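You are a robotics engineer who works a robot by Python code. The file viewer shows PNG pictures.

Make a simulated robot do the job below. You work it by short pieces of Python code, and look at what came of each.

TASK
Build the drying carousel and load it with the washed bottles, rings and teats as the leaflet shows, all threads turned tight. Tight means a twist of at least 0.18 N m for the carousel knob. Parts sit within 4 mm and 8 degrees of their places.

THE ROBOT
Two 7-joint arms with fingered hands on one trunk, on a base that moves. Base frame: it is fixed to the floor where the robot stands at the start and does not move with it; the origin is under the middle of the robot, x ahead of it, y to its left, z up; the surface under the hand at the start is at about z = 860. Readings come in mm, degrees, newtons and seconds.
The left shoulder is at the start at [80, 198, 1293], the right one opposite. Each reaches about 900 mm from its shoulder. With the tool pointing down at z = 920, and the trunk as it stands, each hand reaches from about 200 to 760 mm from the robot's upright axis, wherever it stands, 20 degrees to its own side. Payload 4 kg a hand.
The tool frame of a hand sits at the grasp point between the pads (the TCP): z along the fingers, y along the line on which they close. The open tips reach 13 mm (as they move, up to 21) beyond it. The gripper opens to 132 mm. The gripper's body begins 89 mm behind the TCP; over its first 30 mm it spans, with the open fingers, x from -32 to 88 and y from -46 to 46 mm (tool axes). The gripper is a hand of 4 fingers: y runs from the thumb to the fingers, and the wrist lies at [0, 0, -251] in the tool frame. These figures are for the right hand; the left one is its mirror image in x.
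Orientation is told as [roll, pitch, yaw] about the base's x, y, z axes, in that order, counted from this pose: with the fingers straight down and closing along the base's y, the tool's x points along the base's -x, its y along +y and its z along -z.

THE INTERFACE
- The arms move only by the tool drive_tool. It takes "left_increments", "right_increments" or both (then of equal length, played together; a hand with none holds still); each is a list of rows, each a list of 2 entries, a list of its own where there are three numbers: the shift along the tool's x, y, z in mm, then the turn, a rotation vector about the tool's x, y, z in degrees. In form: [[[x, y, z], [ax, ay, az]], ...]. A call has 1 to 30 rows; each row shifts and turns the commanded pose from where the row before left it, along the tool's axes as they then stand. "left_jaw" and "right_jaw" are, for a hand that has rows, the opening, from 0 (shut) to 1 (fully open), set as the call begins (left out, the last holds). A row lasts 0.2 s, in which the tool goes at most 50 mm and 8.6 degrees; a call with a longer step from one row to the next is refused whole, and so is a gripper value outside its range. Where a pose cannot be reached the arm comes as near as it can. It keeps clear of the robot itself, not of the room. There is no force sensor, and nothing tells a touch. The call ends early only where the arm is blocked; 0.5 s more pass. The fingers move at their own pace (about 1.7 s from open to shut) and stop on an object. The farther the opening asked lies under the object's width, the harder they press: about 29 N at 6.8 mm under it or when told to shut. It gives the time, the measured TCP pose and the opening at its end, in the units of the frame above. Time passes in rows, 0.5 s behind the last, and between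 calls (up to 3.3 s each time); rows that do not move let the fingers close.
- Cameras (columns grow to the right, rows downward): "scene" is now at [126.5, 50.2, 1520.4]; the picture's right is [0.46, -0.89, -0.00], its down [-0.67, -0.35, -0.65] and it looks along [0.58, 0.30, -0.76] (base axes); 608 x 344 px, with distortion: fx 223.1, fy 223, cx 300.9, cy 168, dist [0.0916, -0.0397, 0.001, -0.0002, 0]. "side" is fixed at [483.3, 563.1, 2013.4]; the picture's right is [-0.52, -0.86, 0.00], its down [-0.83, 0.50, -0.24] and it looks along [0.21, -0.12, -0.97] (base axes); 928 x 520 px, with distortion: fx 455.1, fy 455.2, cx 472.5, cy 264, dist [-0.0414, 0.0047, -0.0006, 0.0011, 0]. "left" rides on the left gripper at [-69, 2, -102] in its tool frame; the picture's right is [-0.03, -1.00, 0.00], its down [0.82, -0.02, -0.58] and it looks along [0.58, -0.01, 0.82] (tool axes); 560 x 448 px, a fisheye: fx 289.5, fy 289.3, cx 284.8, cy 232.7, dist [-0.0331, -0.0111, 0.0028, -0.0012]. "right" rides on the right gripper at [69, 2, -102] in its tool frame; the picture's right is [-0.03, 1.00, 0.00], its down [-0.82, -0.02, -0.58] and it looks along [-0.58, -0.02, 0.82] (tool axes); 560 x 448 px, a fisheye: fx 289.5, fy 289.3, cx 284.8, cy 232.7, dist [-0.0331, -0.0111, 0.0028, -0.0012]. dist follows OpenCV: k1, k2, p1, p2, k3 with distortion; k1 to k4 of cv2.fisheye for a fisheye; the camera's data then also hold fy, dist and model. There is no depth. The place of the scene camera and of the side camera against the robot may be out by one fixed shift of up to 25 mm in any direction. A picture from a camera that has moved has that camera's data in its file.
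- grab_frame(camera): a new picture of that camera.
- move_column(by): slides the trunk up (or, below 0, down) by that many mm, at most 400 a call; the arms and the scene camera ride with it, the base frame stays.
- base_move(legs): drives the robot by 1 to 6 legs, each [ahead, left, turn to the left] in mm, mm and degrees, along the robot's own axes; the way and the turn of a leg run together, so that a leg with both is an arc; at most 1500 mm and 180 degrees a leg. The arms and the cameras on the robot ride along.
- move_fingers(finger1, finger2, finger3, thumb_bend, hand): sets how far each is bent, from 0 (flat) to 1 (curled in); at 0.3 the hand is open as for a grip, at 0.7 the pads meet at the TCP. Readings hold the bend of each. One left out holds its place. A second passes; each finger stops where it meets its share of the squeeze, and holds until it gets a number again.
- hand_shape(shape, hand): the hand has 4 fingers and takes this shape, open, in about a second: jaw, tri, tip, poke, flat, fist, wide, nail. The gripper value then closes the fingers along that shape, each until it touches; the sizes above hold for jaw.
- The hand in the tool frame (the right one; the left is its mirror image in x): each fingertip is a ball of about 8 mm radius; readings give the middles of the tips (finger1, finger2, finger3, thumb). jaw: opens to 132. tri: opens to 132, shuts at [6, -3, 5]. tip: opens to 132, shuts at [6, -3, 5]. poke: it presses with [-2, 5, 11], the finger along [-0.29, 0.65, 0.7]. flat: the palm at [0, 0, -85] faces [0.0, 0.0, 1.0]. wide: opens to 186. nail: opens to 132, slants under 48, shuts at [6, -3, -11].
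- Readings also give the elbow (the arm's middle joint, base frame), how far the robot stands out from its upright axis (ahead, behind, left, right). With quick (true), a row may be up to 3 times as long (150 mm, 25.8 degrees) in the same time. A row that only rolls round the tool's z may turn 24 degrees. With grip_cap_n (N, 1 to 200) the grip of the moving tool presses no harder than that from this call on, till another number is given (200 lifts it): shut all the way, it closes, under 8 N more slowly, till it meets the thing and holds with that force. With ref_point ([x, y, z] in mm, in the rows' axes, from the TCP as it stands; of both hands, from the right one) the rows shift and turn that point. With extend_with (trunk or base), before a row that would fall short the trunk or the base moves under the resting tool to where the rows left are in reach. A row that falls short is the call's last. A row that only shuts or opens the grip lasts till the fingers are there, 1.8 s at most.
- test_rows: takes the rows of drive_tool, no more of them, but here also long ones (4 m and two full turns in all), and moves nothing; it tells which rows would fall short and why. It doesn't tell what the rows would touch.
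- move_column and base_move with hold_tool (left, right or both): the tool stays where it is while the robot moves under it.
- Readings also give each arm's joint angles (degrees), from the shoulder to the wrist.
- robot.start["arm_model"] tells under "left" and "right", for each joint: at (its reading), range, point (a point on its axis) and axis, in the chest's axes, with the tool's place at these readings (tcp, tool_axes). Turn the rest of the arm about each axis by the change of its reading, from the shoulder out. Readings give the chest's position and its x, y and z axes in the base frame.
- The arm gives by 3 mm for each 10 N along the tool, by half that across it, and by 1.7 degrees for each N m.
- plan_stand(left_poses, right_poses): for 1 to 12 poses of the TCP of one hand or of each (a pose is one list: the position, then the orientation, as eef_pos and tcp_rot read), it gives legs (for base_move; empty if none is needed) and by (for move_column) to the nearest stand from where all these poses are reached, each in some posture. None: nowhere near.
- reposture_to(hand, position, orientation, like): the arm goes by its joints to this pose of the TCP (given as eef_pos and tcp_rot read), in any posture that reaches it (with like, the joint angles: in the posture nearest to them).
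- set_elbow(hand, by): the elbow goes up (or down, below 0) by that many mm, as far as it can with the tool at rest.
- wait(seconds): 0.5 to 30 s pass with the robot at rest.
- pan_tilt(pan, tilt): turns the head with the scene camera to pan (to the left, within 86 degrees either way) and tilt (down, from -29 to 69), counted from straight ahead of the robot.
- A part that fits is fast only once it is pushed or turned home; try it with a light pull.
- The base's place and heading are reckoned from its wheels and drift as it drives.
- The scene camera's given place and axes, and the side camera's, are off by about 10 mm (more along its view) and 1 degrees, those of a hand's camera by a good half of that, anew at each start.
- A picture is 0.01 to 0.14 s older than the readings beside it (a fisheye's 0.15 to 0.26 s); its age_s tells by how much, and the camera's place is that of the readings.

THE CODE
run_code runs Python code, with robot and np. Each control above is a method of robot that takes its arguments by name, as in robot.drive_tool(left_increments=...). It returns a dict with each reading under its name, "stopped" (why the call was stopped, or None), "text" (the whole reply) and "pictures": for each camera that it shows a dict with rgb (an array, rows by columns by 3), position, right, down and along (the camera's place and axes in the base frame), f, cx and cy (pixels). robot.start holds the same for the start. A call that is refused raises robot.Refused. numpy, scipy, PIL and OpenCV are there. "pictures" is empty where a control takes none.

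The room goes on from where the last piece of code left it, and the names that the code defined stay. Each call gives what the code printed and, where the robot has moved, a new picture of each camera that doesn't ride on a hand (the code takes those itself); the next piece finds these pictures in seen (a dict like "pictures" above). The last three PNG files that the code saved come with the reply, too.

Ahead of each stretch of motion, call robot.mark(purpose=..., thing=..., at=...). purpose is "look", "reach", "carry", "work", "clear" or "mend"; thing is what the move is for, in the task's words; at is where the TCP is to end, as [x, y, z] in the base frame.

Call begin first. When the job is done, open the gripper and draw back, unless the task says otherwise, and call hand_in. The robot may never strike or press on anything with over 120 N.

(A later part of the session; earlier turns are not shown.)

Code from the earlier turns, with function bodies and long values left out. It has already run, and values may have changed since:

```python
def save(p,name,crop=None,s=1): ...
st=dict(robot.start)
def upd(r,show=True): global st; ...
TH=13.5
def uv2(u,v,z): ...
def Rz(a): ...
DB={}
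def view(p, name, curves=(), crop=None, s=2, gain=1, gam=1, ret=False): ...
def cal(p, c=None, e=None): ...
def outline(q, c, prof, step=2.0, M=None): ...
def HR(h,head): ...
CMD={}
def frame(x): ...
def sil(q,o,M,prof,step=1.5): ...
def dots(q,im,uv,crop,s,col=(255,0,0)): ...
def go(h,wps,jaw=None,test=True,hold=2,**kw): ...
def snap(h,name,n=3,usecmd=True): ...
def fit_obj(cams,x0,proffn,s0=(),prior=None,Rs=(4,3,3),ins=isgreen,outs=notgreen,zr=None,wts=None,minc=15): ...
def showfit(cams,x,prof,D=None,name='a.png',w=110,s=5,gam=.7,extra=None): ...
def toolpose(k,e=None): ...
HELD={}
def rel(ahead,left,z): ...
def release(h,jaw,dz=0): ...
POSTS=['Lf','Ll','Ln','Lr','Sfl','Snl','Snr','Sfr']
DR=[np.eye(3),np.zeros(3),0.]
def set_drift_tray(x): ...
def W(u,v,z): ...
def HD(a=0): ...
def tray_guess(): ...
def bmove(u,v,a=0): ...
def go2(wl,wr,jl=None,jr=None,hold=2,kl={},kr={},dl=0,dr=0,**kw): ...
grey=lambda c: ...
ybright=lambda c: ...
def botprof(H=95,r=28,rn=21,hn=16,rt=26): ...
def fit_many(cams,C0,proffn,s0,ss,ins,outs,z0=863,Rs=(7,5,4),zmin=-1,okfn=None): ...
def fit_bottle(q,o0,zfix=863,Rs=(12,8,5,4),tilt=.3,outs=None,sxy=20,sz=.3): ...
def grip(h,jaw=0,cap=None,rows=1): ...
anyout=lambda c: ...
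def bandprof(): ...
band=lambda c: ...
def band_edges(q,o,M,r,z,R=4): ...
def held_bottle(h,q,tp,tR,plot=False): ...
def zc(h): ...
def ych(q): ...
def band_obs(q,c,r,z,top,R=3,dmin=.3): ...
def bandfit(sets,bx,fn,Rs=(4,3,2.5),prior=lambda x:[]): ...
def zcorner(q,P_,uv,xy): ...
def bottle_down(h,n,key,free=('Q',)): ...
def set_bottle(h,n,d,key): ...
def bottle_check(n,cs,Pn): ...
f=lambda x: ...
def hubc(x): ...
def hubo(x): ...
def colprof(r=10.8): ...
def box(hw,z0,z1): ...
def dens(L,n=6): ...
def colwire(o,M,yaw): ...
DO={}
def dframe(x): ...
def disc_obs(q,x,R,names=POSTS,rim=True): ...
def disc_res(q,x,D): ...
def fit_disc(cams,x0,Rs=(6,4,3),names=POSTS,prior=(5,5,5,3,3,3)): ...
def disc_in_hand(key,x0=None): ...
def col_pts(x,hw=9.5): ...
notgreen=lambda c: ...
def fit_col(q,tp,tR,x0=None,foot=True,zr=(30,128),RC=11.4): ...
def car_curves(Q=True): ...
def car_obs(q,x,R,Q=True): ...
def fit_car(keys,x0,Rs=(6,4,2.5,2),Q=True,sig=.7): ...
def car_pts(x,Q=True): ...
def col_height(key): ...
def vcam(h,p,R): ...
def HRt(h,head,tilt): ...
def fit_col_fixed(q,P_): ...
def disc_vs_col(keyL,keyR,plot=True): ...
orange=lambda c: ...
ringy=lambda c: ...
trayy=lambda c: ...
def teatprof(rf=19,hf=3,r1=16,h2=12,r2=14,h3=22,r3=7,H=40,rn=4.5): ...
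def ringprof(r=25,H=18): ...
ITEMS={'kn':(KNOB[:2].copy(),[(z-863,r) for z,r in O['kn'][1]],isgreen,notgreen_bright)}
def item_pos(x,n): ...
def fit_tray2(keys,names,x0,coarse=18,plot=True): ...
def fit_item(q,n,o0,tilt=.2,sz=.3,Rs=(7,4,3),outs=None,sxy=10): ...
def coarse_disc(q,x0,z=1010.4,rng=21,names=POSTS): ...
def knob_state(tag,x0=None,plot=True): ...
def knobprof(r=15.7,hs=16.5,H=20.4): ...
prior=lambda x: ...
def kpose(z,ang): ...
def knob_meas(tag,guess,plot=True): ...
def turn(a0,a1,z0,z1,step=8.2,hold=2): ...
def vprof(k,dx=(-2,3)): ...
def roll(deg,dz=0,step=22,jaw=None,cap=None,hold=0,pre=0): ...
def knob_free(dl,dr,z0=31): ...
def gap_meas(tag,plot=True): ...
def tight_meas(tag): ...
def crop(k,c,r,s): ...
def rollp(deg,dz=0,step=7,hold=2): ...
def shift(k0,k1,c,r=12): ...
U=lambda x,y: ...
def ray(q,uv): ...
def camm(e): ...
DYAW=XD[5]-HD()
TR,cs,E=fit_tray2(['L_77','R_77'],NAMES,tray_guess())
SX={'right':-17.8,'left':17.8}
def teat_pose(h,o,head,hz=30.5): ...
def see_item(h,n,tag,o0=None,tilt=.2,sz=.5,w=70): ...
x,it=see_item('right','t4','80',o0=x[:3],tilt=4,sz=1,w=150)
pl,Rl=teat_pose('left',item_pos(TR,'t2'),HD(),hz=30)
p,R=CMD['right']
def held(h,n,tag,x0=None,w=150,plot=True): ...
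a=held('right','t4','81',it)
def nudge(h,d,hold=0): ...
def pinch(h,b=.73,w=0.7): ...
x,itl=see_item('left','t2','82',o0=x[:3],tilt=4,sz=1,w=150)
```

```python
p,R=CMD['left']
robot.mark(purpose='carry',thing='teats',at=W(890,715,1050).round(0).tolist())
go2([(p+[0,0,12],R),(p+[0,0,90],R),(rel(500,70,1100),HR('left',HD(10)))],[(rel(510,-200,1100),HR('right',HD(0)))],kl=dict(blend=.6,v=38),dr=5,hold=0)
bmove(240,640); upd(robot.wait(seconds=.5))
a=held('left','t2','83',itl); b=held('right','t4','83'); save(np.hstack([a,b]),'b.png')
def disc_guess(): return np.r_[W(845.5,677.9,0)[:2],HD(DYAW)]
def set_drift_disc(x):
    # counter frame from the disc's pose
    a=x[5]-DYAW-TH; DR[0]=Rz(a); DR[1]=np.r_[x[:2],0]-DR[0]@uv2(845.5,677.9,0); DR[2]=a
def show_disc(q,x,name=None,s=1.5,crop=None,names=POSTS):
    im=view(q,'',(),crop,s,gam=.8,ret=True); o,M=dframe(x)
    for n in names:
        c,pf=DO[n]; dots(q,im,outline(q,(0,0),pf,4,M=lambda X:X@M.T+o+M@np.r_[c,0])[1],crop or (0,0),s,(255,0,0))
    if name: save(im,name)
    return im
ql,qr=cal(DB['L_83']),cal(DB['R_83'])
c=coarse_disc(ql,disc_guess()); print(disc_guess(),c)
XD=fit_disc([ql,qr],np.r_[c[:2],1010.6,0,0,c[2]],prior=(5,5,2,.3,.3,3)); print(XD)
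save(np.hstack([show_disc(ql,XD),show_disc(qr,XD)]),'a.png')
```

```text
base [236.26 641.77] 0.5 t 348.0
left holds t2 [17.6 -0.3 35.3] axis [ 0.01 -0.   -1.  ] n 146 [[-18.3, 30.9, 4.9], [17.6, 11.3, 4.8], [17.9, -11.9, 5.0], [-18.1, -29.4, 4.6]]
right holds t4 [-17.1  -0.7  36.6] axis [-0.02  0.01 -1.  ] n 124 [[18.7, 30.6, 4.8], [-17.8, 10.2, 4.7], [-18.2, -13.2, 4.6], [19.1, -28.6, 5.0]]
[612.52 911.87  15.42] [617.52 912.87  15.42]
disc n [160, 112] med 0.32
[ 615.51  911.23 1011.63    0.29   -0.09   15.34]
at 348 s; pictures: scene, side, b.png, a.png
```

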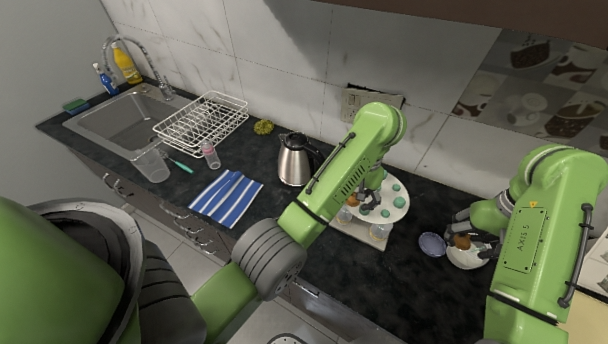

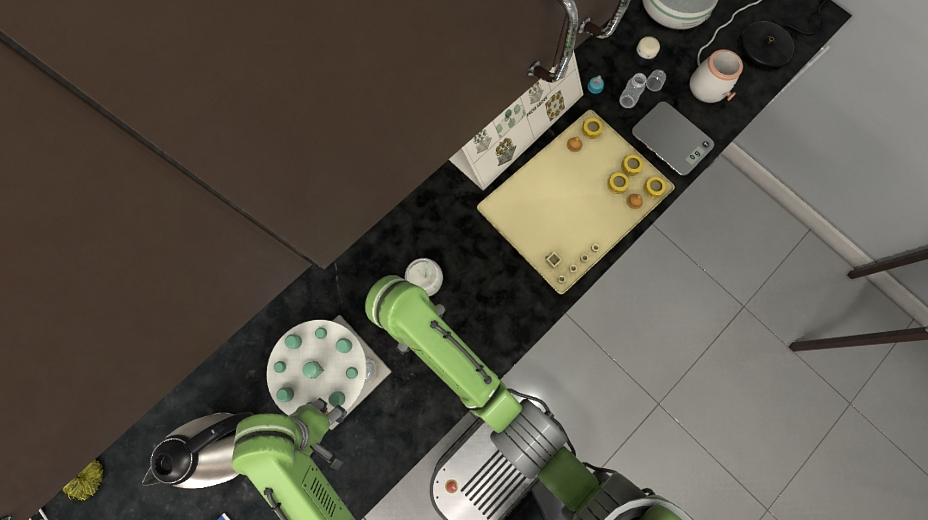

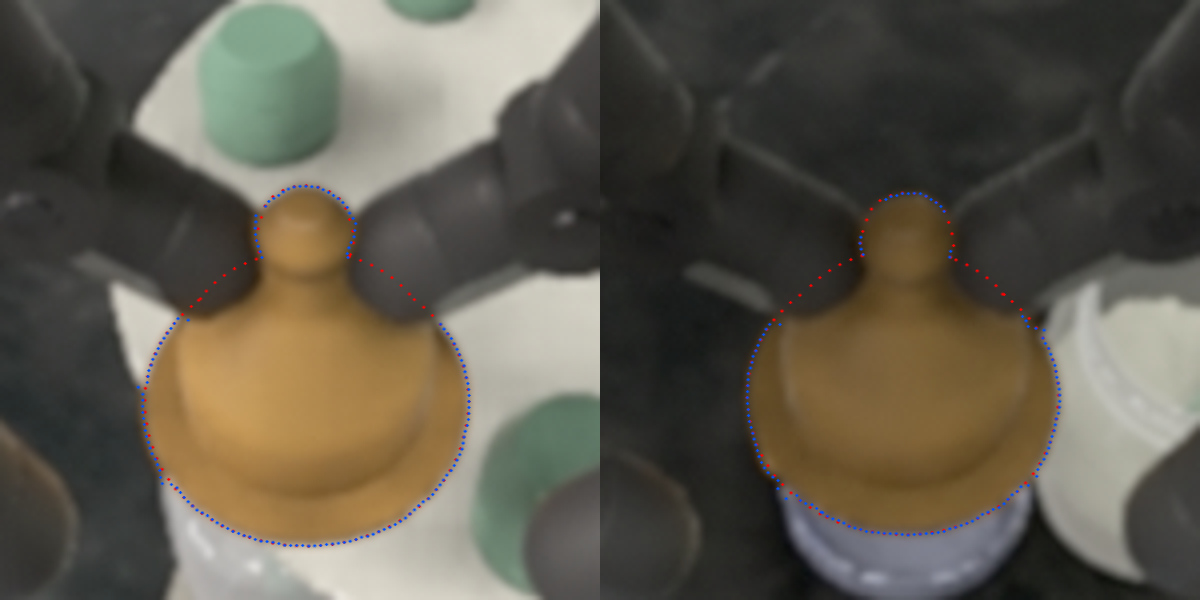

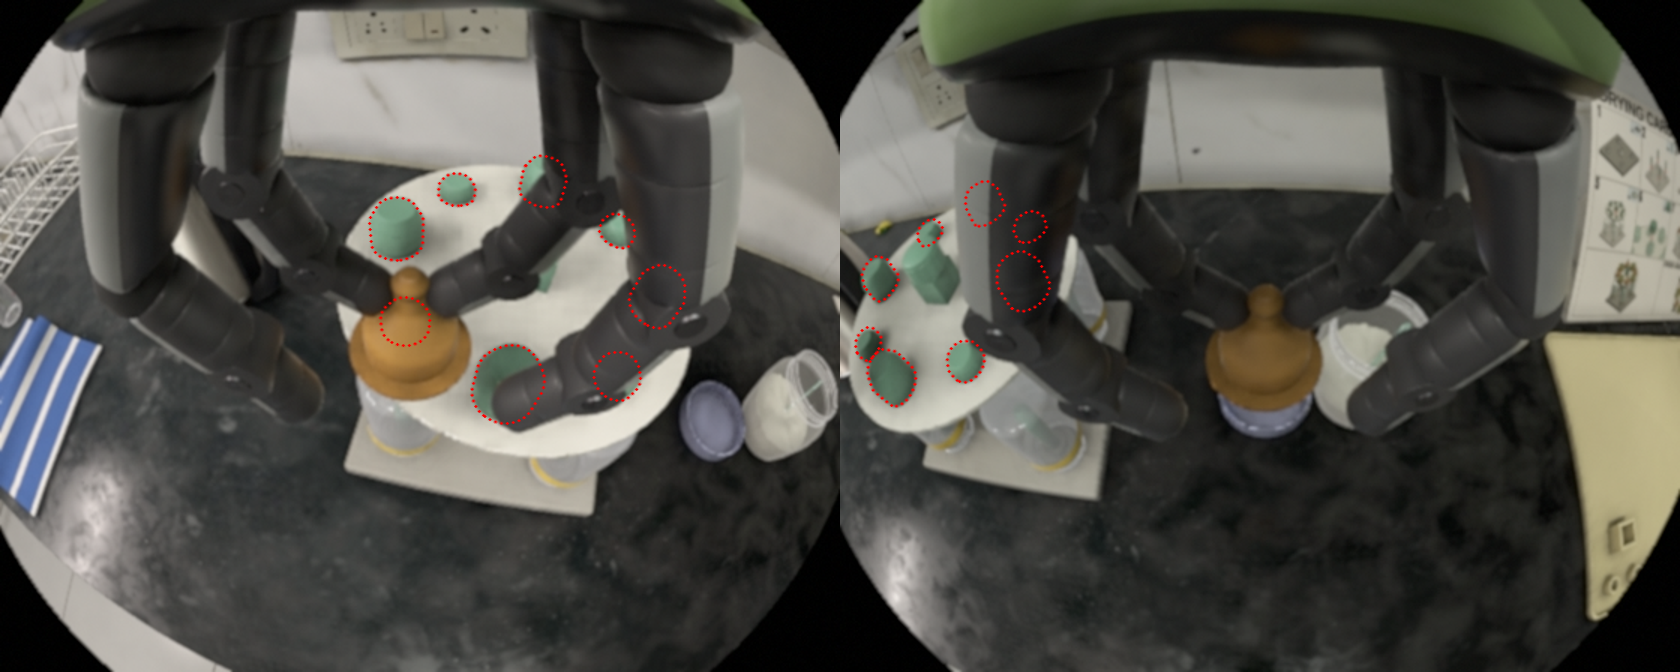

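```python
set_drift_disc(XD)
def post(n,x=None,dz=0):
    o,M=dframe(XD if x is None else x); return o+M@np.r_[DO[n][0],4.0+dz]
def over(h,n,head,dz,x=None):
    R=HR(h,head); return post(n,x,dz)-R@HELD[h][0],R
def aim(h,item,n,tag,names=POSTS):
    global XD
    a=held(h,item,tag); key=h[0].upper()+'_'+tag; q=cal(DB[key]); tp,tR=toolpose(key)
    x=fit_disc([q],XD,Rs=(7,4,3),names=names,prior=(5,5,2,.3,.3,.5)); o=tp+tR@HELD[h][0]
    d=post(n,x)-o; print('disc',x.round(2),'to post',d.round(2),'tilt',np.degrees(np.arccos((tR@HELD[h][1])@dframe(x)[1][:,2])).round(1))
    im=show_disc(q,x,s=2.5,crop=(80,80,480,447),names=names); dots(q,im,sil(q,o,frame(np.r_[o,np.degrees(np.cross([0,0,1],tR@HELD[h][1]))[:2]])[1],ITEMS[item][1],3)[1],(80,80),2.5,(0,0,255)); save(im,'a.png')
    return d,x
p,R=over('left','Sfl',HD(40),17)
robot.mark(purpose='carry',thing='teat',at=(p-[0,0,17]).round(1).tolist())
go('left',[(np.r_[p[:2],1102],R),(p,R)],blend=.5,v=35)
d,x=aim('left','t2','Sfl','84')
```

```text
left holds t2 [17.4 -0.2 35.3] axis [ 0.02 -0.01 -1.  ] n 147 [[-18.3, 30.9, 4.9], [17.6, 11.3, 4.8], [17.9, -11.9, 5.0], [-18.1, -29.4, 4.6]]
disc n [258] med 0.26
disc [ 614.72  913.37 1010.92    0.13   -0.22   15.4 ] to post [ -1.15   1.73 -17.04] tilt 1.6
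at 350 s; pictures: scene, side, a.png
```

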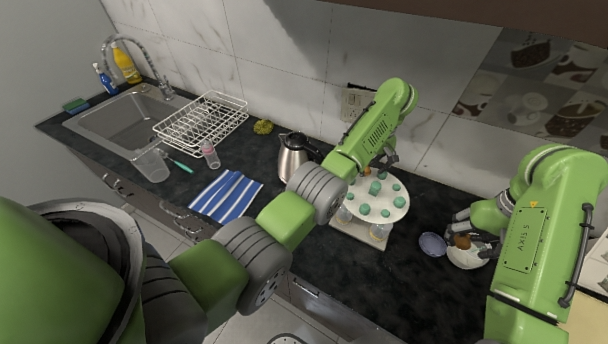

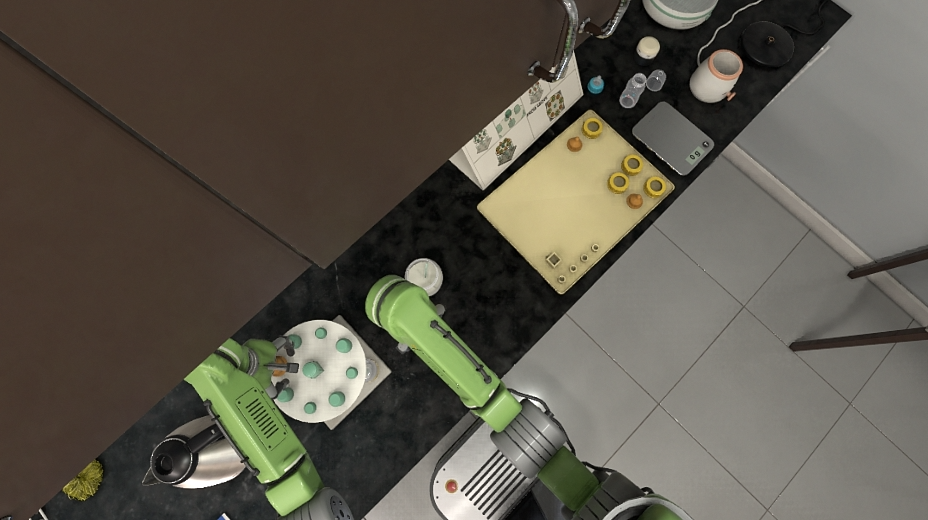

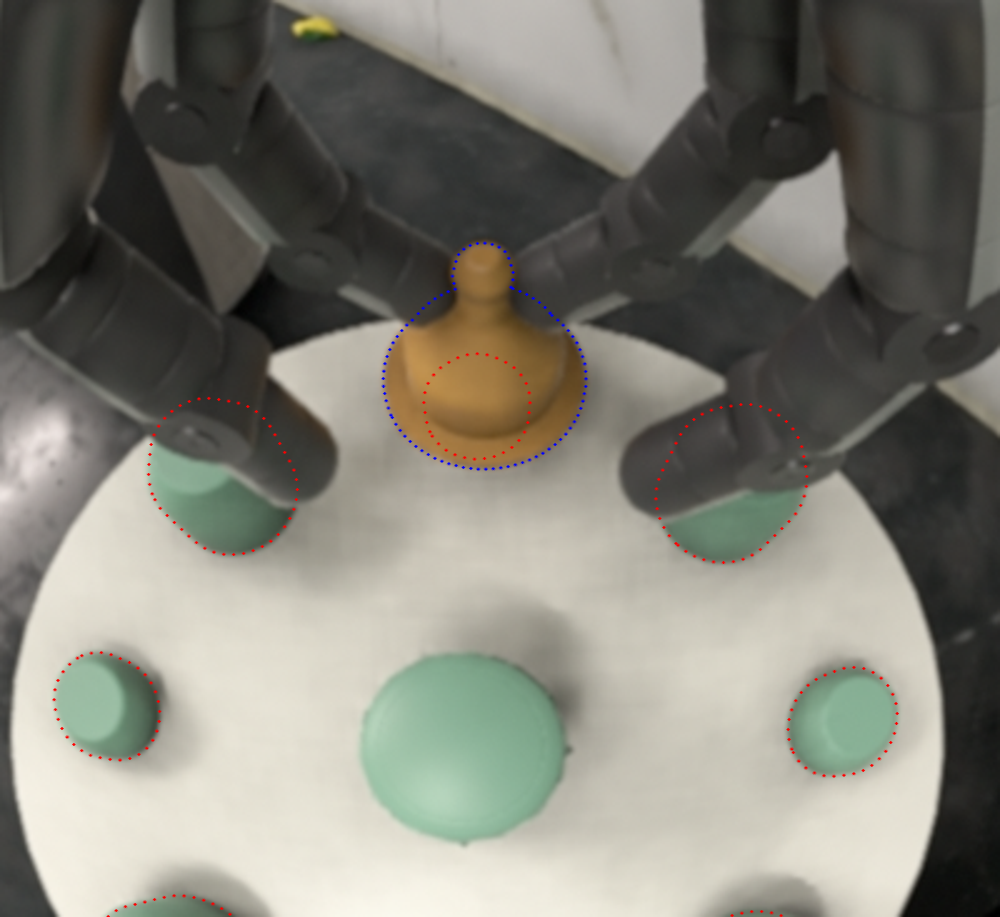

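```python
def lower(h,d,gap=0.3,v=7):
    p,R=CMD[h]; go(h,[(p+np.r_[d[:2],-3],R),(p+d+[0,0,gap],R)],v=v,hold=1)
lower('left',d); XD=x
d,x=aim('left','t2','Sfl','85')
```

```text
left holds t2 [17.2 -0.2 35. ] axis [ 0.02 -0.01 -1.  ] n 146 [[-18.3, 30.9, 4.9], [17.6, 11.3, 4.8], [17.9, -11.9, 5.0], [-18.1, -29.4, 4.6]]
disc n [247] med 0.24
disc [ 615.31  913.49 1010.67    0.1    -0.05   15.45] to post [ 0.62  0.75 -1.52] tilt 1.5
at 351 s; pictures: scene, side, a.png
```

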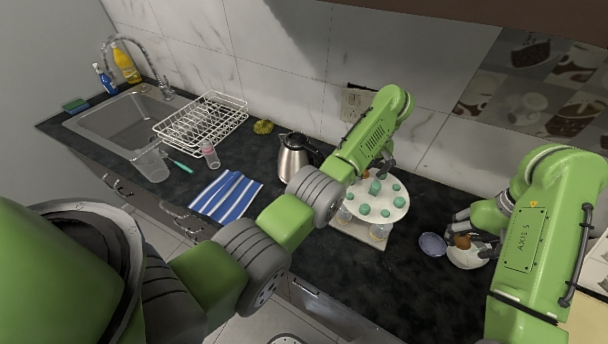

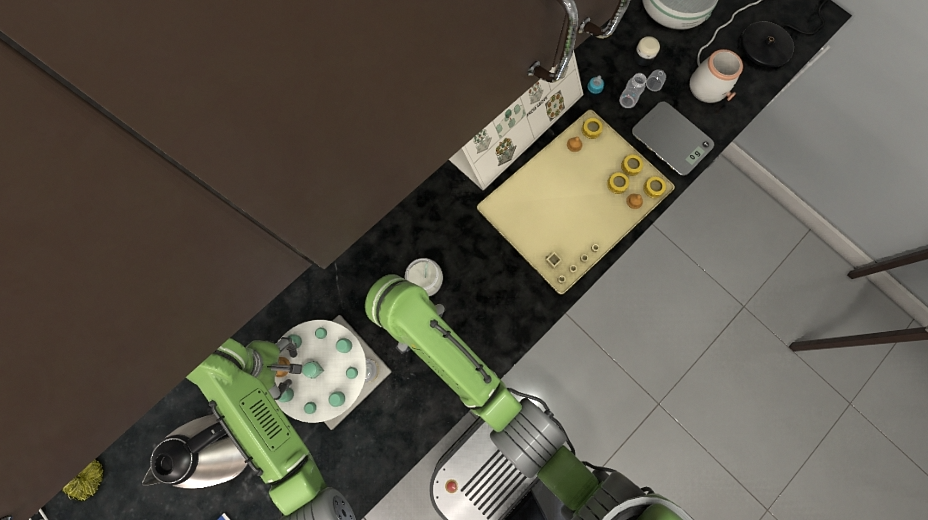

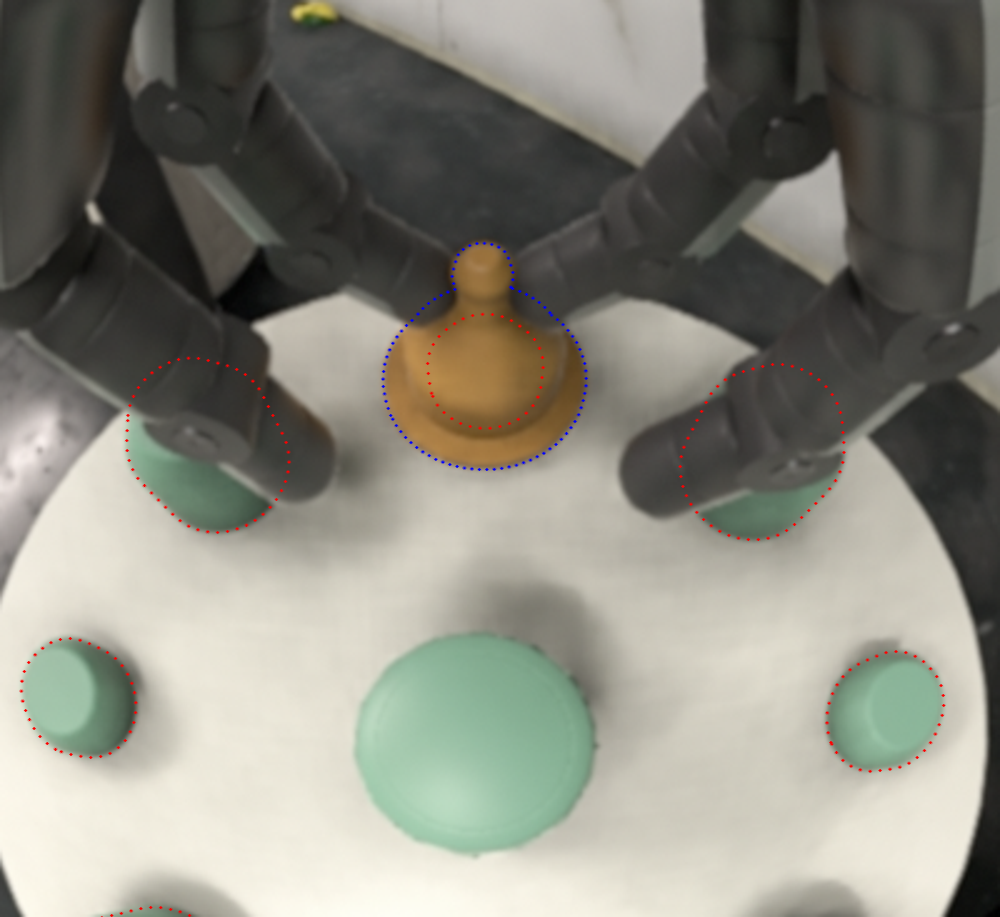

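```python
def seat_check(h,item,n,tag,names=POSTS,w=120):
    key=h[0].upper()+'_'+tag; q=snap(h,key); x=fit_disc([q],XD,Rs=(7,4,3),names=names,prior=(5,5,2,.3,.3,.5)); o0=post(n,x)
    y,D=fit_obj([q],np.r_[o0,0,0],lambda:ITEMS[item][1],(),lambda y:np.r_[(y[:3]-o0)/[4,4,3],y[3:5]/5],Rs=(7,4,3),ins=ITEMS[item][2],outs=lambda c:~ITEMS[item][2](c))
    print('SEAT',item,n,'off',(y[:3]-o0).round(1),'tilt',y[3:5].round(1),'n',len(D[0][3]),st[h+'_fingertips']); showfit([q],y,ITEMS[item][1],D,w=w,s=5); return y
nudge('left',CMD['left'][1].T@np.r_[d[:2]*.6,d[2]-.5])
robot.mark(purpose='clear',thing='teat',at=W(730,760,1100).round(0).tolist())
release('left',.34)
y=seat_check('left','t2','Sfl','86')
```

```text
disc n [247] med 0.23
SEAT t2 Sfl off [-0.1 -0.3 -0.3] tilt [-1.3  0.5] n 146 [[-18.0, 30.8, 5.2], [18.5, 12.2, 4.5], [18.2, -14.4, 5.1], [-17.9, -31.3, 5.1]]
at 353 s; pictures: scene, side, a.png
```

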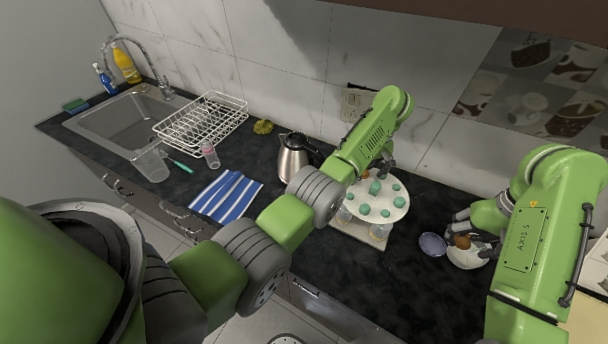

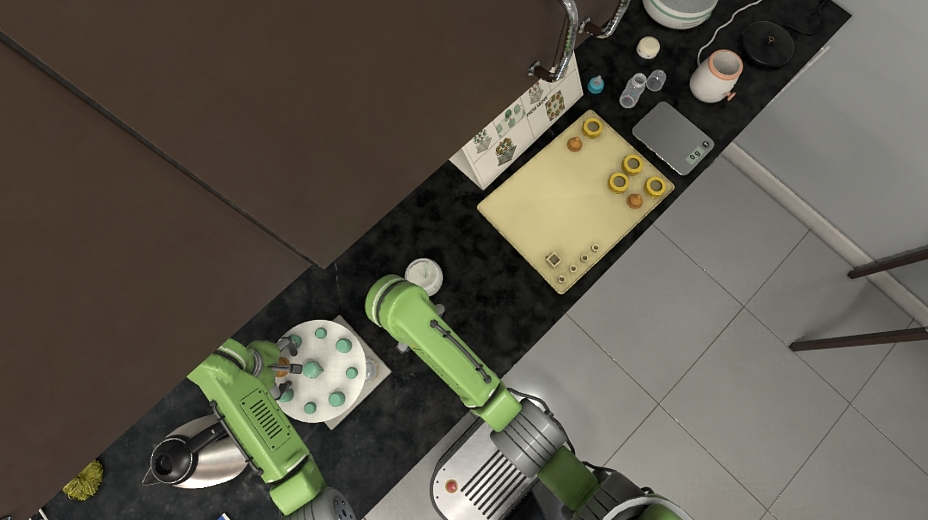

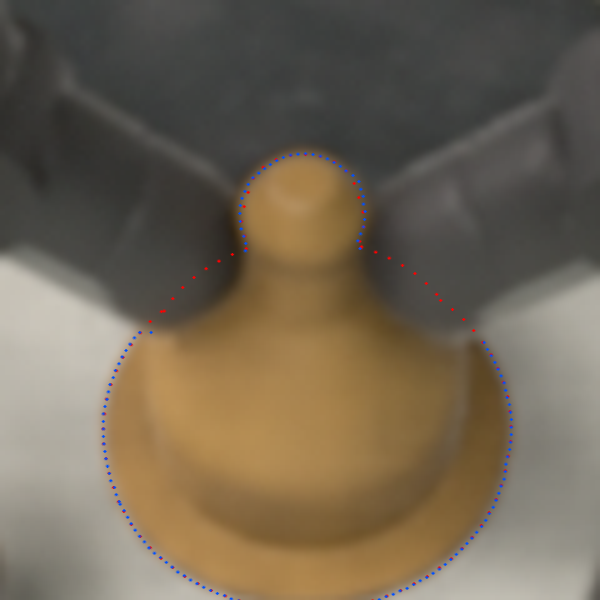

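```python
def unpinch(h,b=.565):
    upd(robot.move_fingers(finger2=b,finger3=b,hand=h)); print('unpinch',st[h+'_fingertips'])
unpinch('left')
y=seat_check('left','t2','Sfl','87',w=160)
```

```text
unpinch [[-18.7, 33.6, 5.3], [18.5, 30.4, 5.5], [18.2, -31.3, 4.3], [-18.6, -32.9, 5.2]]
disc n [249] med 0.23
SEAT t2 Sfl off [-0.1 -0.4  0.1] tilt [-0.9  0.5] n 177 [[-18.7, 33.6, 5.3], [18.5, 30.4, 5.5], [18.2, -31.3, 4.3], [-18.6, -32.9, 5.2]]
at 354 s; pictures: scene, side, a.png
```

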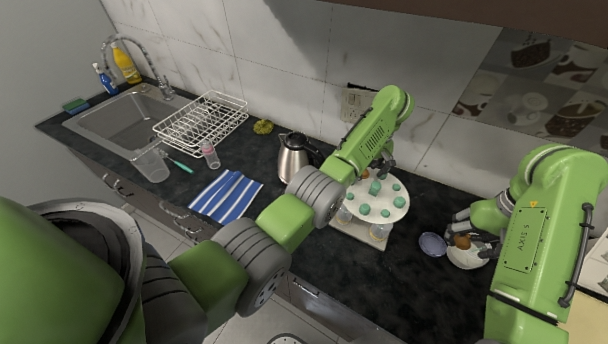

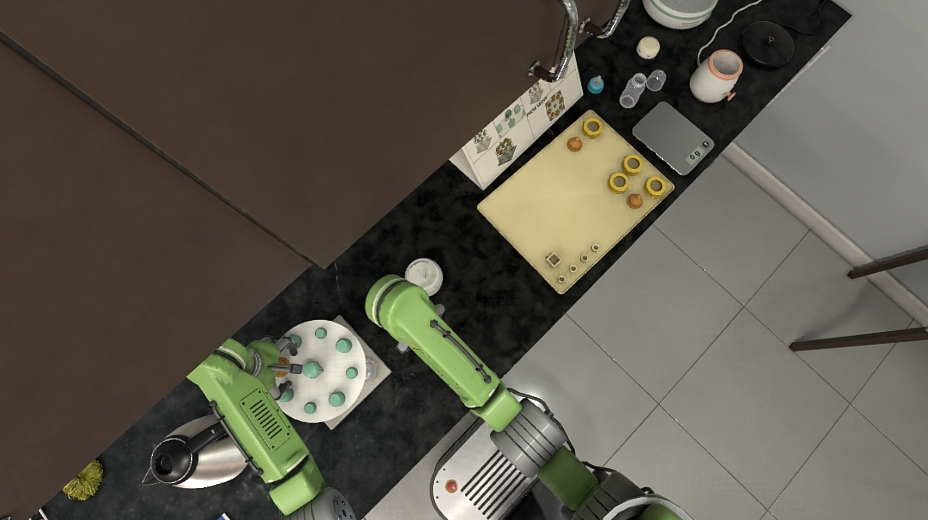

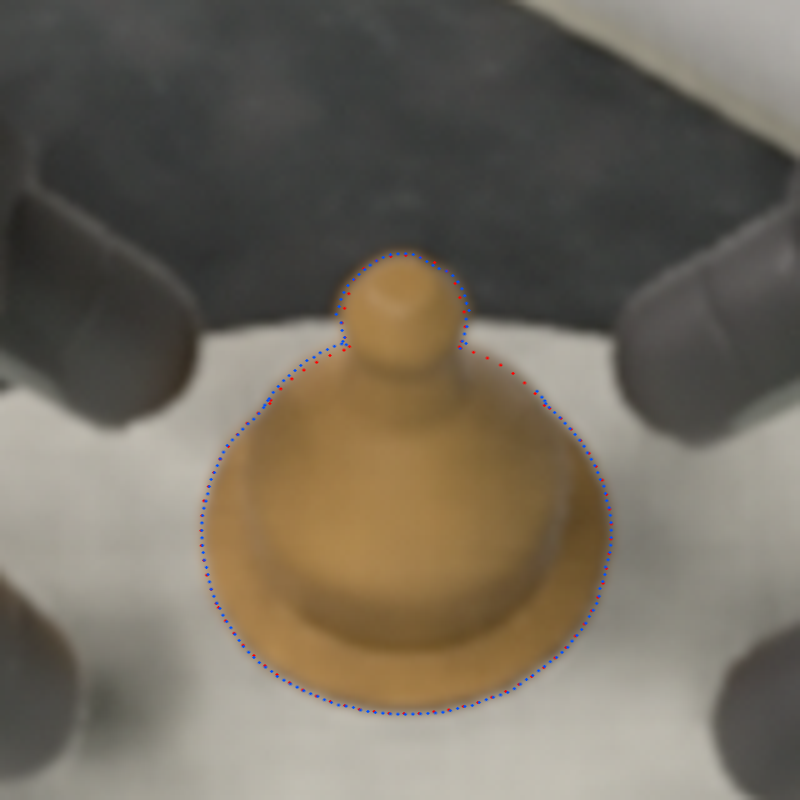

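```python
p,R=CMD['left']; pr,Rr=over('right','Sfr',HD(-48),17)
robot.mark(purpose='carry',thing='teat',at=(pr-[0,0,17]).round(1).tolist())
go2([(p+[0,0,45],R),(rel(480,130,1095),HR('left',HD()))],[(np.r_[pr[:2],1100],Rr),(pr,Rr)],kl=dict(blend=.5),kr=dict(blend=.5,v=35),dr=3)
FREE=[n for n in POSTS if n!='Sfl']
d,x=aim('right','t4','Sfr','88',FREE)
```

```text
left hand would fall short: row 8 (row 8: joint 3, 6 at its end (1 is at the shoulder); short by 13.0 mm and 3.0 degrees; no clear posture reaches the last pose from here; it does with the base 0.0 mm ahead and 100.0 to the left; it does with the tool turned by [14.0, -6.0, 0.0] degrees about the base axes; with extend_with the robot looks for a place from which the rows are in reach)
left fingertips at the last pose, as now bent (base frame): [[451.0, 923.0, 1089.0], [484.0, 938.0, 1089.0], [464.0, 996.0, 1089.0], [429.0, 986.0, 1089.0]]
right fingertips at the last pose, as now bent (base frame): [[668.0, 916.0, 1066.0], [690.0, 882.0, 1066.0], [679.0, 861.0, 1066.0], [638.0, 864.0, 1066.0]]
Traceback (most recent call last):
  File "code140", line 3, in <module>
    go2([(p+[0,0,45],R),(rel(480,130,1095),HR('left',HD()))],[(np.r_[pr[:2],1100],Rr),(pr,Rr)],kl=dict(blend=.5),kr=dict(blend=.5,v=35),dr=3)
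    ~~~^^^^^^^^^^^^^^^^^^^^^^^^^^^^^^^^^^^^^^^^^^^^^^^^^^^^^^^^^^^^^^^^^^^^^^^^^^^^^^^^^^^^^^^^^^^^^^^^^^^^^^^^^^^^^^^^^^^^^^^^^^^^^^^^^^^^^^
  File "code41", line 7, in go2
    if 'fall short' in t: print(t); raise RuntimeError('out of reach')
                                    ^^^^^^^^^^^^^^^^^^^^^^^^^^^^^^^^^^
RuntimeError: out of reach
at 354 s; pictures: scene, side
```

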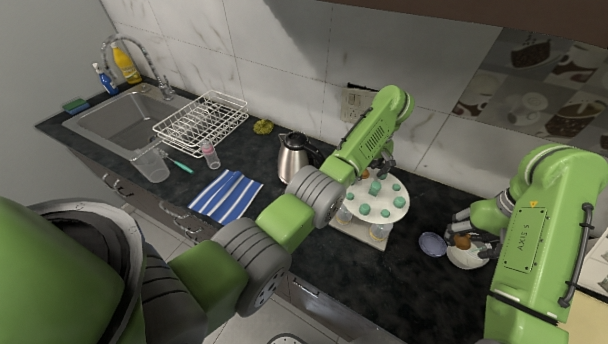

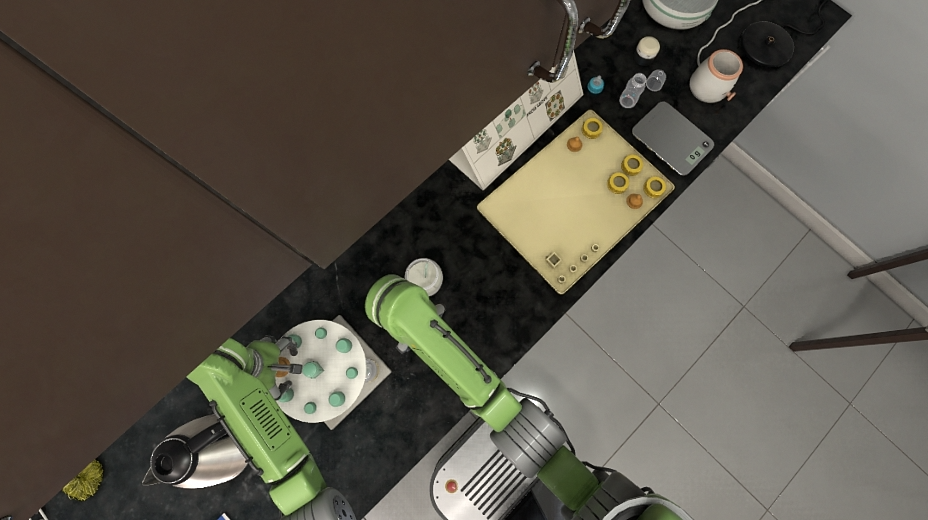

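```python
go2([(p+[0,0,42],R),(rel(520,135,1090),HR('left',HD()))],[(np.r_[pr[:2],1100],Rr),(pr,Rr)],kl=dict(blend=.5),kr=dict(blend=.5,v=35),dr=3)
FREE=[n for n in POSTS if n!='Sfl']
d,x=aim('right','t4','Sfr','88',FREE)
```

```text
right holds t4 [-17.8  -0.9  37.6] axis [-0.02  0.   -1.  ] n 125 [[18.7, 30.6, 4.8], [-17.8, 10.2, 4.7], [-18.2, -13.2, 4.6], [19.1, -28.6, 5.0]]
disc n [188] med 0.19
disc [ 615.52  911.81 1009.7     0.12   -0.1    15.78] to post [  1.2   -0.81 -18.51] tilt 0.9
at 357 s; pictures: scene, side, a.png
```

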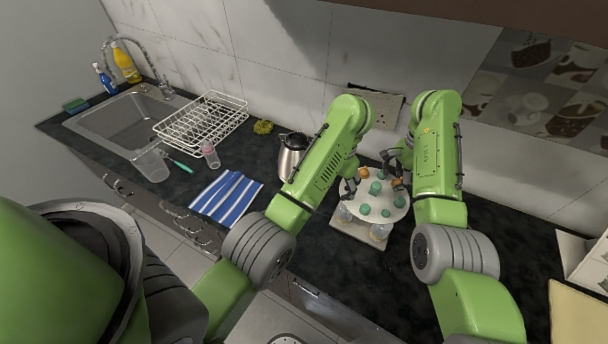

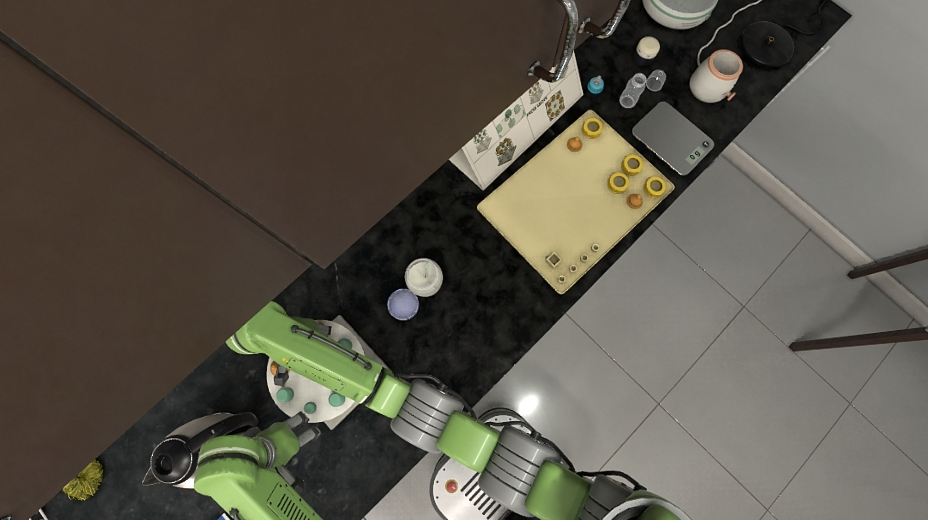

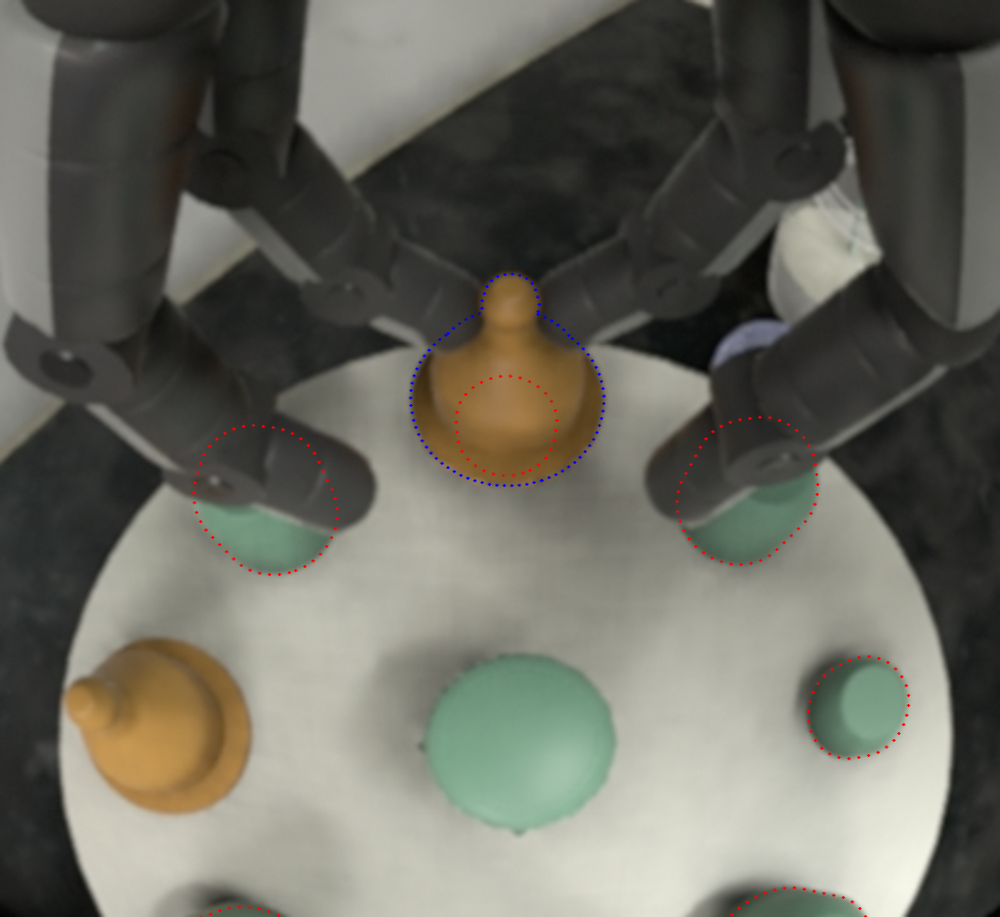

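```python
XD=x; HELD['right']=(np.array([-17.4,-.7,36.2]),HELD['right'][1])
tp,tR=toolpose('R_88'); d=post('Sfr',x)-(tp+tR@HELD['right'][0]); print(d)
lower('right',d,gap=-.3)
y=seat_check('right','t4','Sfr','89',FREE); off=y[:3]-post('Sfr',x)
if abs(off[2])<2.5 and np.hypot(*y[3:5])<5:
    robot.mark(purpose='clear',thing='teat',at=W(750,440,1085).round(0).tolist())
    unpinch('right'); y=seat_check('right','t4','Sfr','90',FREE,w=160)
```

```text
[  1.46  -1.17 -19.87]
disc n [183] med 0.21
SEAT t4 Sfr off [-0.5 -1.   0.9] tilt [3.  2.4] n 149 [[18.7, 30.6, 4.8], [-17.8, 10.2, 4.7], [-18.2, -13.2, 4.6], [19.1, -28.6, 5.0]]
unpinch [[18.7, 30.6, 4.8], [-18.1, 25.7, 4.9], [-18.2, -26.6, 4.7], [19.1, -28.6, 5.0]]
right off command by [-0.12 -2.46  2.43]
disc n [173] med 0.23
SEAT t4 Sfr off [-0.1 -1.  -0.3] tilt [0.6 0.9] n 163 [[18.7, 30.6, 4.8], [-18.1, 25.7, 4.9], [-18.2, -26.6, 4.7], [19.1, -28.6, 5.0]]
at 359 s; pictures: scene, side, a.png
```

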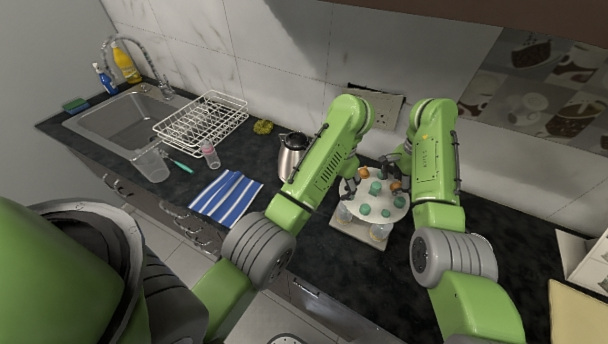

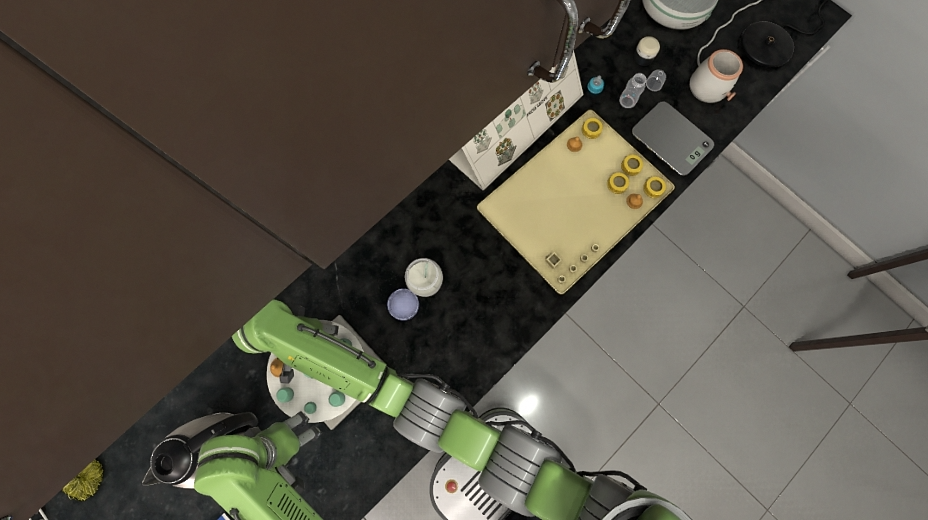

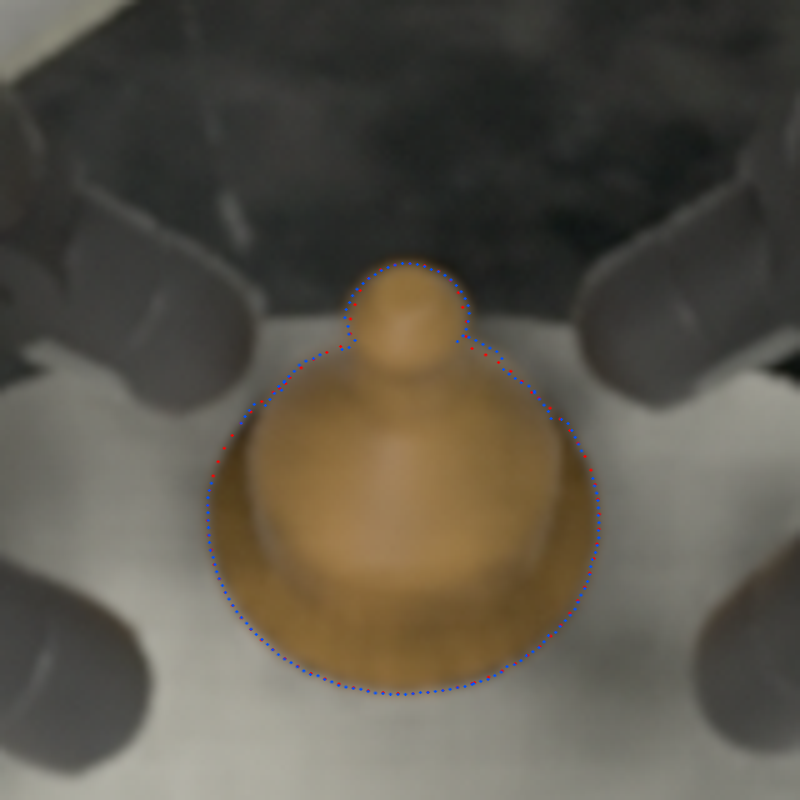

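```python
p,R=CMD['right']; set_drift_disc(XD)
robot.mark(purpose='reach',thing='teats',at=W(825,-219,899).round(0).tolist())
go('right',[(p+[0,0,40],R),(rel(570,-150,1085),HR('right',HD()))],blend=.5,hold=0)
bmove(235,-80); upd(robot.wait(seconds=.5))
snap('left','L_91'); snap('right','R_91')
NAMES=['t1','t3','r1','r2','r3','r4']
TR,cs,E=fit_tray2(['L_91','R_91'],NAMES,tray_guess()); print(tray_guess())
```

```text
base [236.07 -82.23] 0.1 t 366.4
tray [20.89 80.04  6.74] n 357 med px 0.26 e [[0.2, -0.4, -0.2], [-0.2, 0.4, -0.5]]
[23.94 70.08  6.24]
at 367 s; pictures: scene, side, a.png
```

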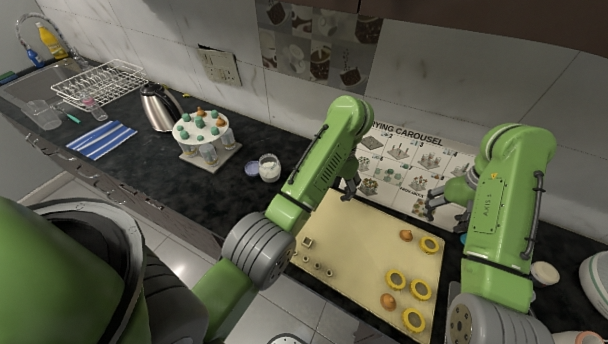

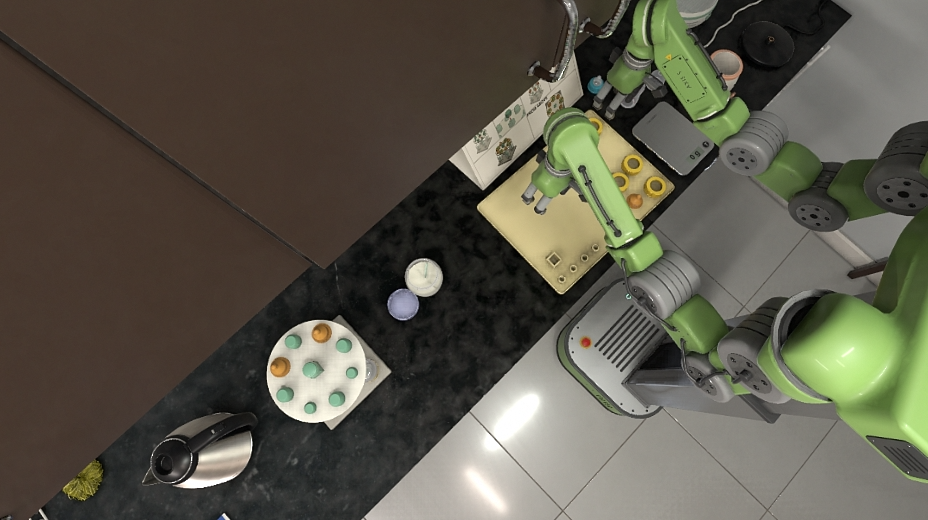

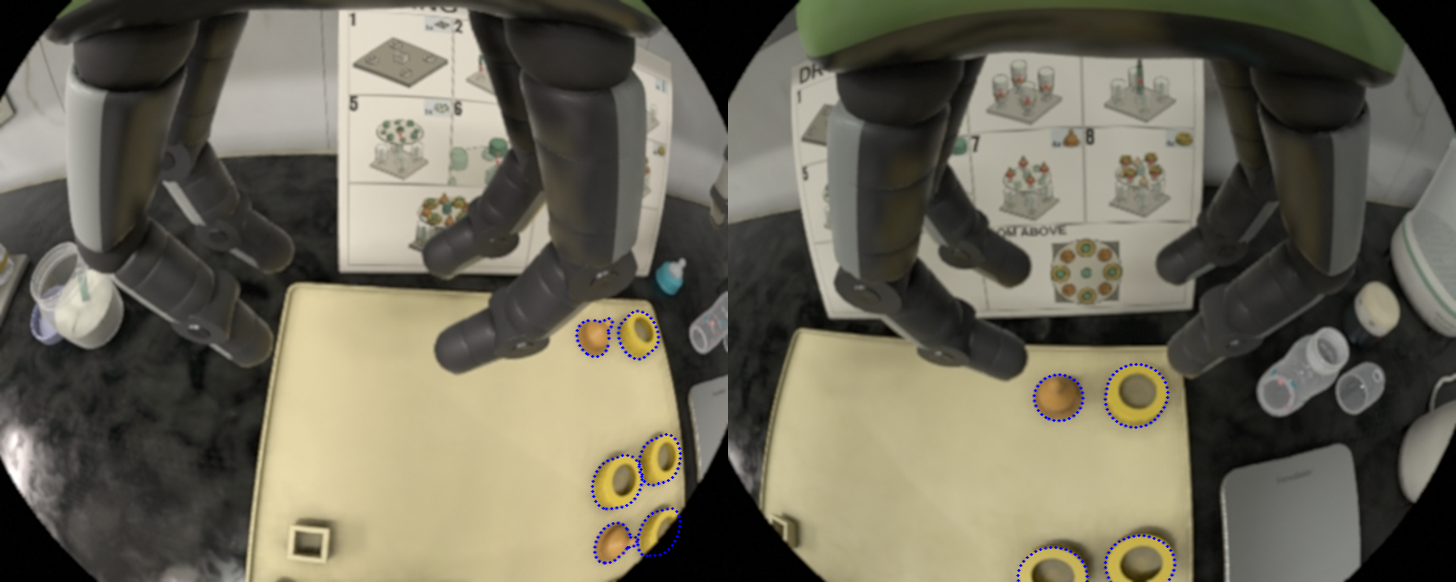

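```python
set_drift_tray(TR)
def centre_pinch(h,n,tag):
    x,it=see_item(h,n,tag,w=150); t=np.array(st[h+'_fingertips']); d=it-np.array([SX[h],0,35.3])
    print('off',d.round(1))
    assert np.linalg.norm(d)<5
    if max(abs(d[0])/1.0,abs(d[1])/1.3,abs(d[2])/2)>1: nudge(h,d*[1,1,.7])
    pinch(h)
    return see_item(h,n,tag+'b',o0=x[:3],tilt=4,sz=1,w=150)
p,R=teat_pose('right',item_pos(TR,'t3'),HD(),hz=30)
robot.mark(purpose='reach',thing='teat',at=p.round(1).tolist())
go('right',[(p+[0,0,50],R),(p,R)],blend=.5)
x,it=centre_pinch('right','t3','92')
```

```text
t3 [914.49  79.08 863.27  -0.07  -0.09] moved [0.4 0.9 0.3] n 163 in tool [-18.6   0.7  35.1] tips [[18.7, 30.6, 4.8], [-18.5, 31.2, 3.7], [-18.1, -30.5, 5.2], [19.1, -28.6, 5.0]]
off [-0.8  0.7 -0.2]
pinch [[18.7, 30.6, 4.8], [-17.6, 12.0, 5.0], [-18.5, -12.5, 5.0], [19.1, -28.6, 5.0]]
t3 [913.96  78.31 862.56  -0.32   0.06] moved [-0.5 -0.8 -0.7] n 115 in tool [-17.9   0.2  35.8] tips [[18.7, 30.6, 4.8], [-17.6, 12.0, 5.0], [-18.5, -12.5, 5.0], [19.1, -28.6, 5.0]]
at 371 s; pictures: scene, side, a.png
```

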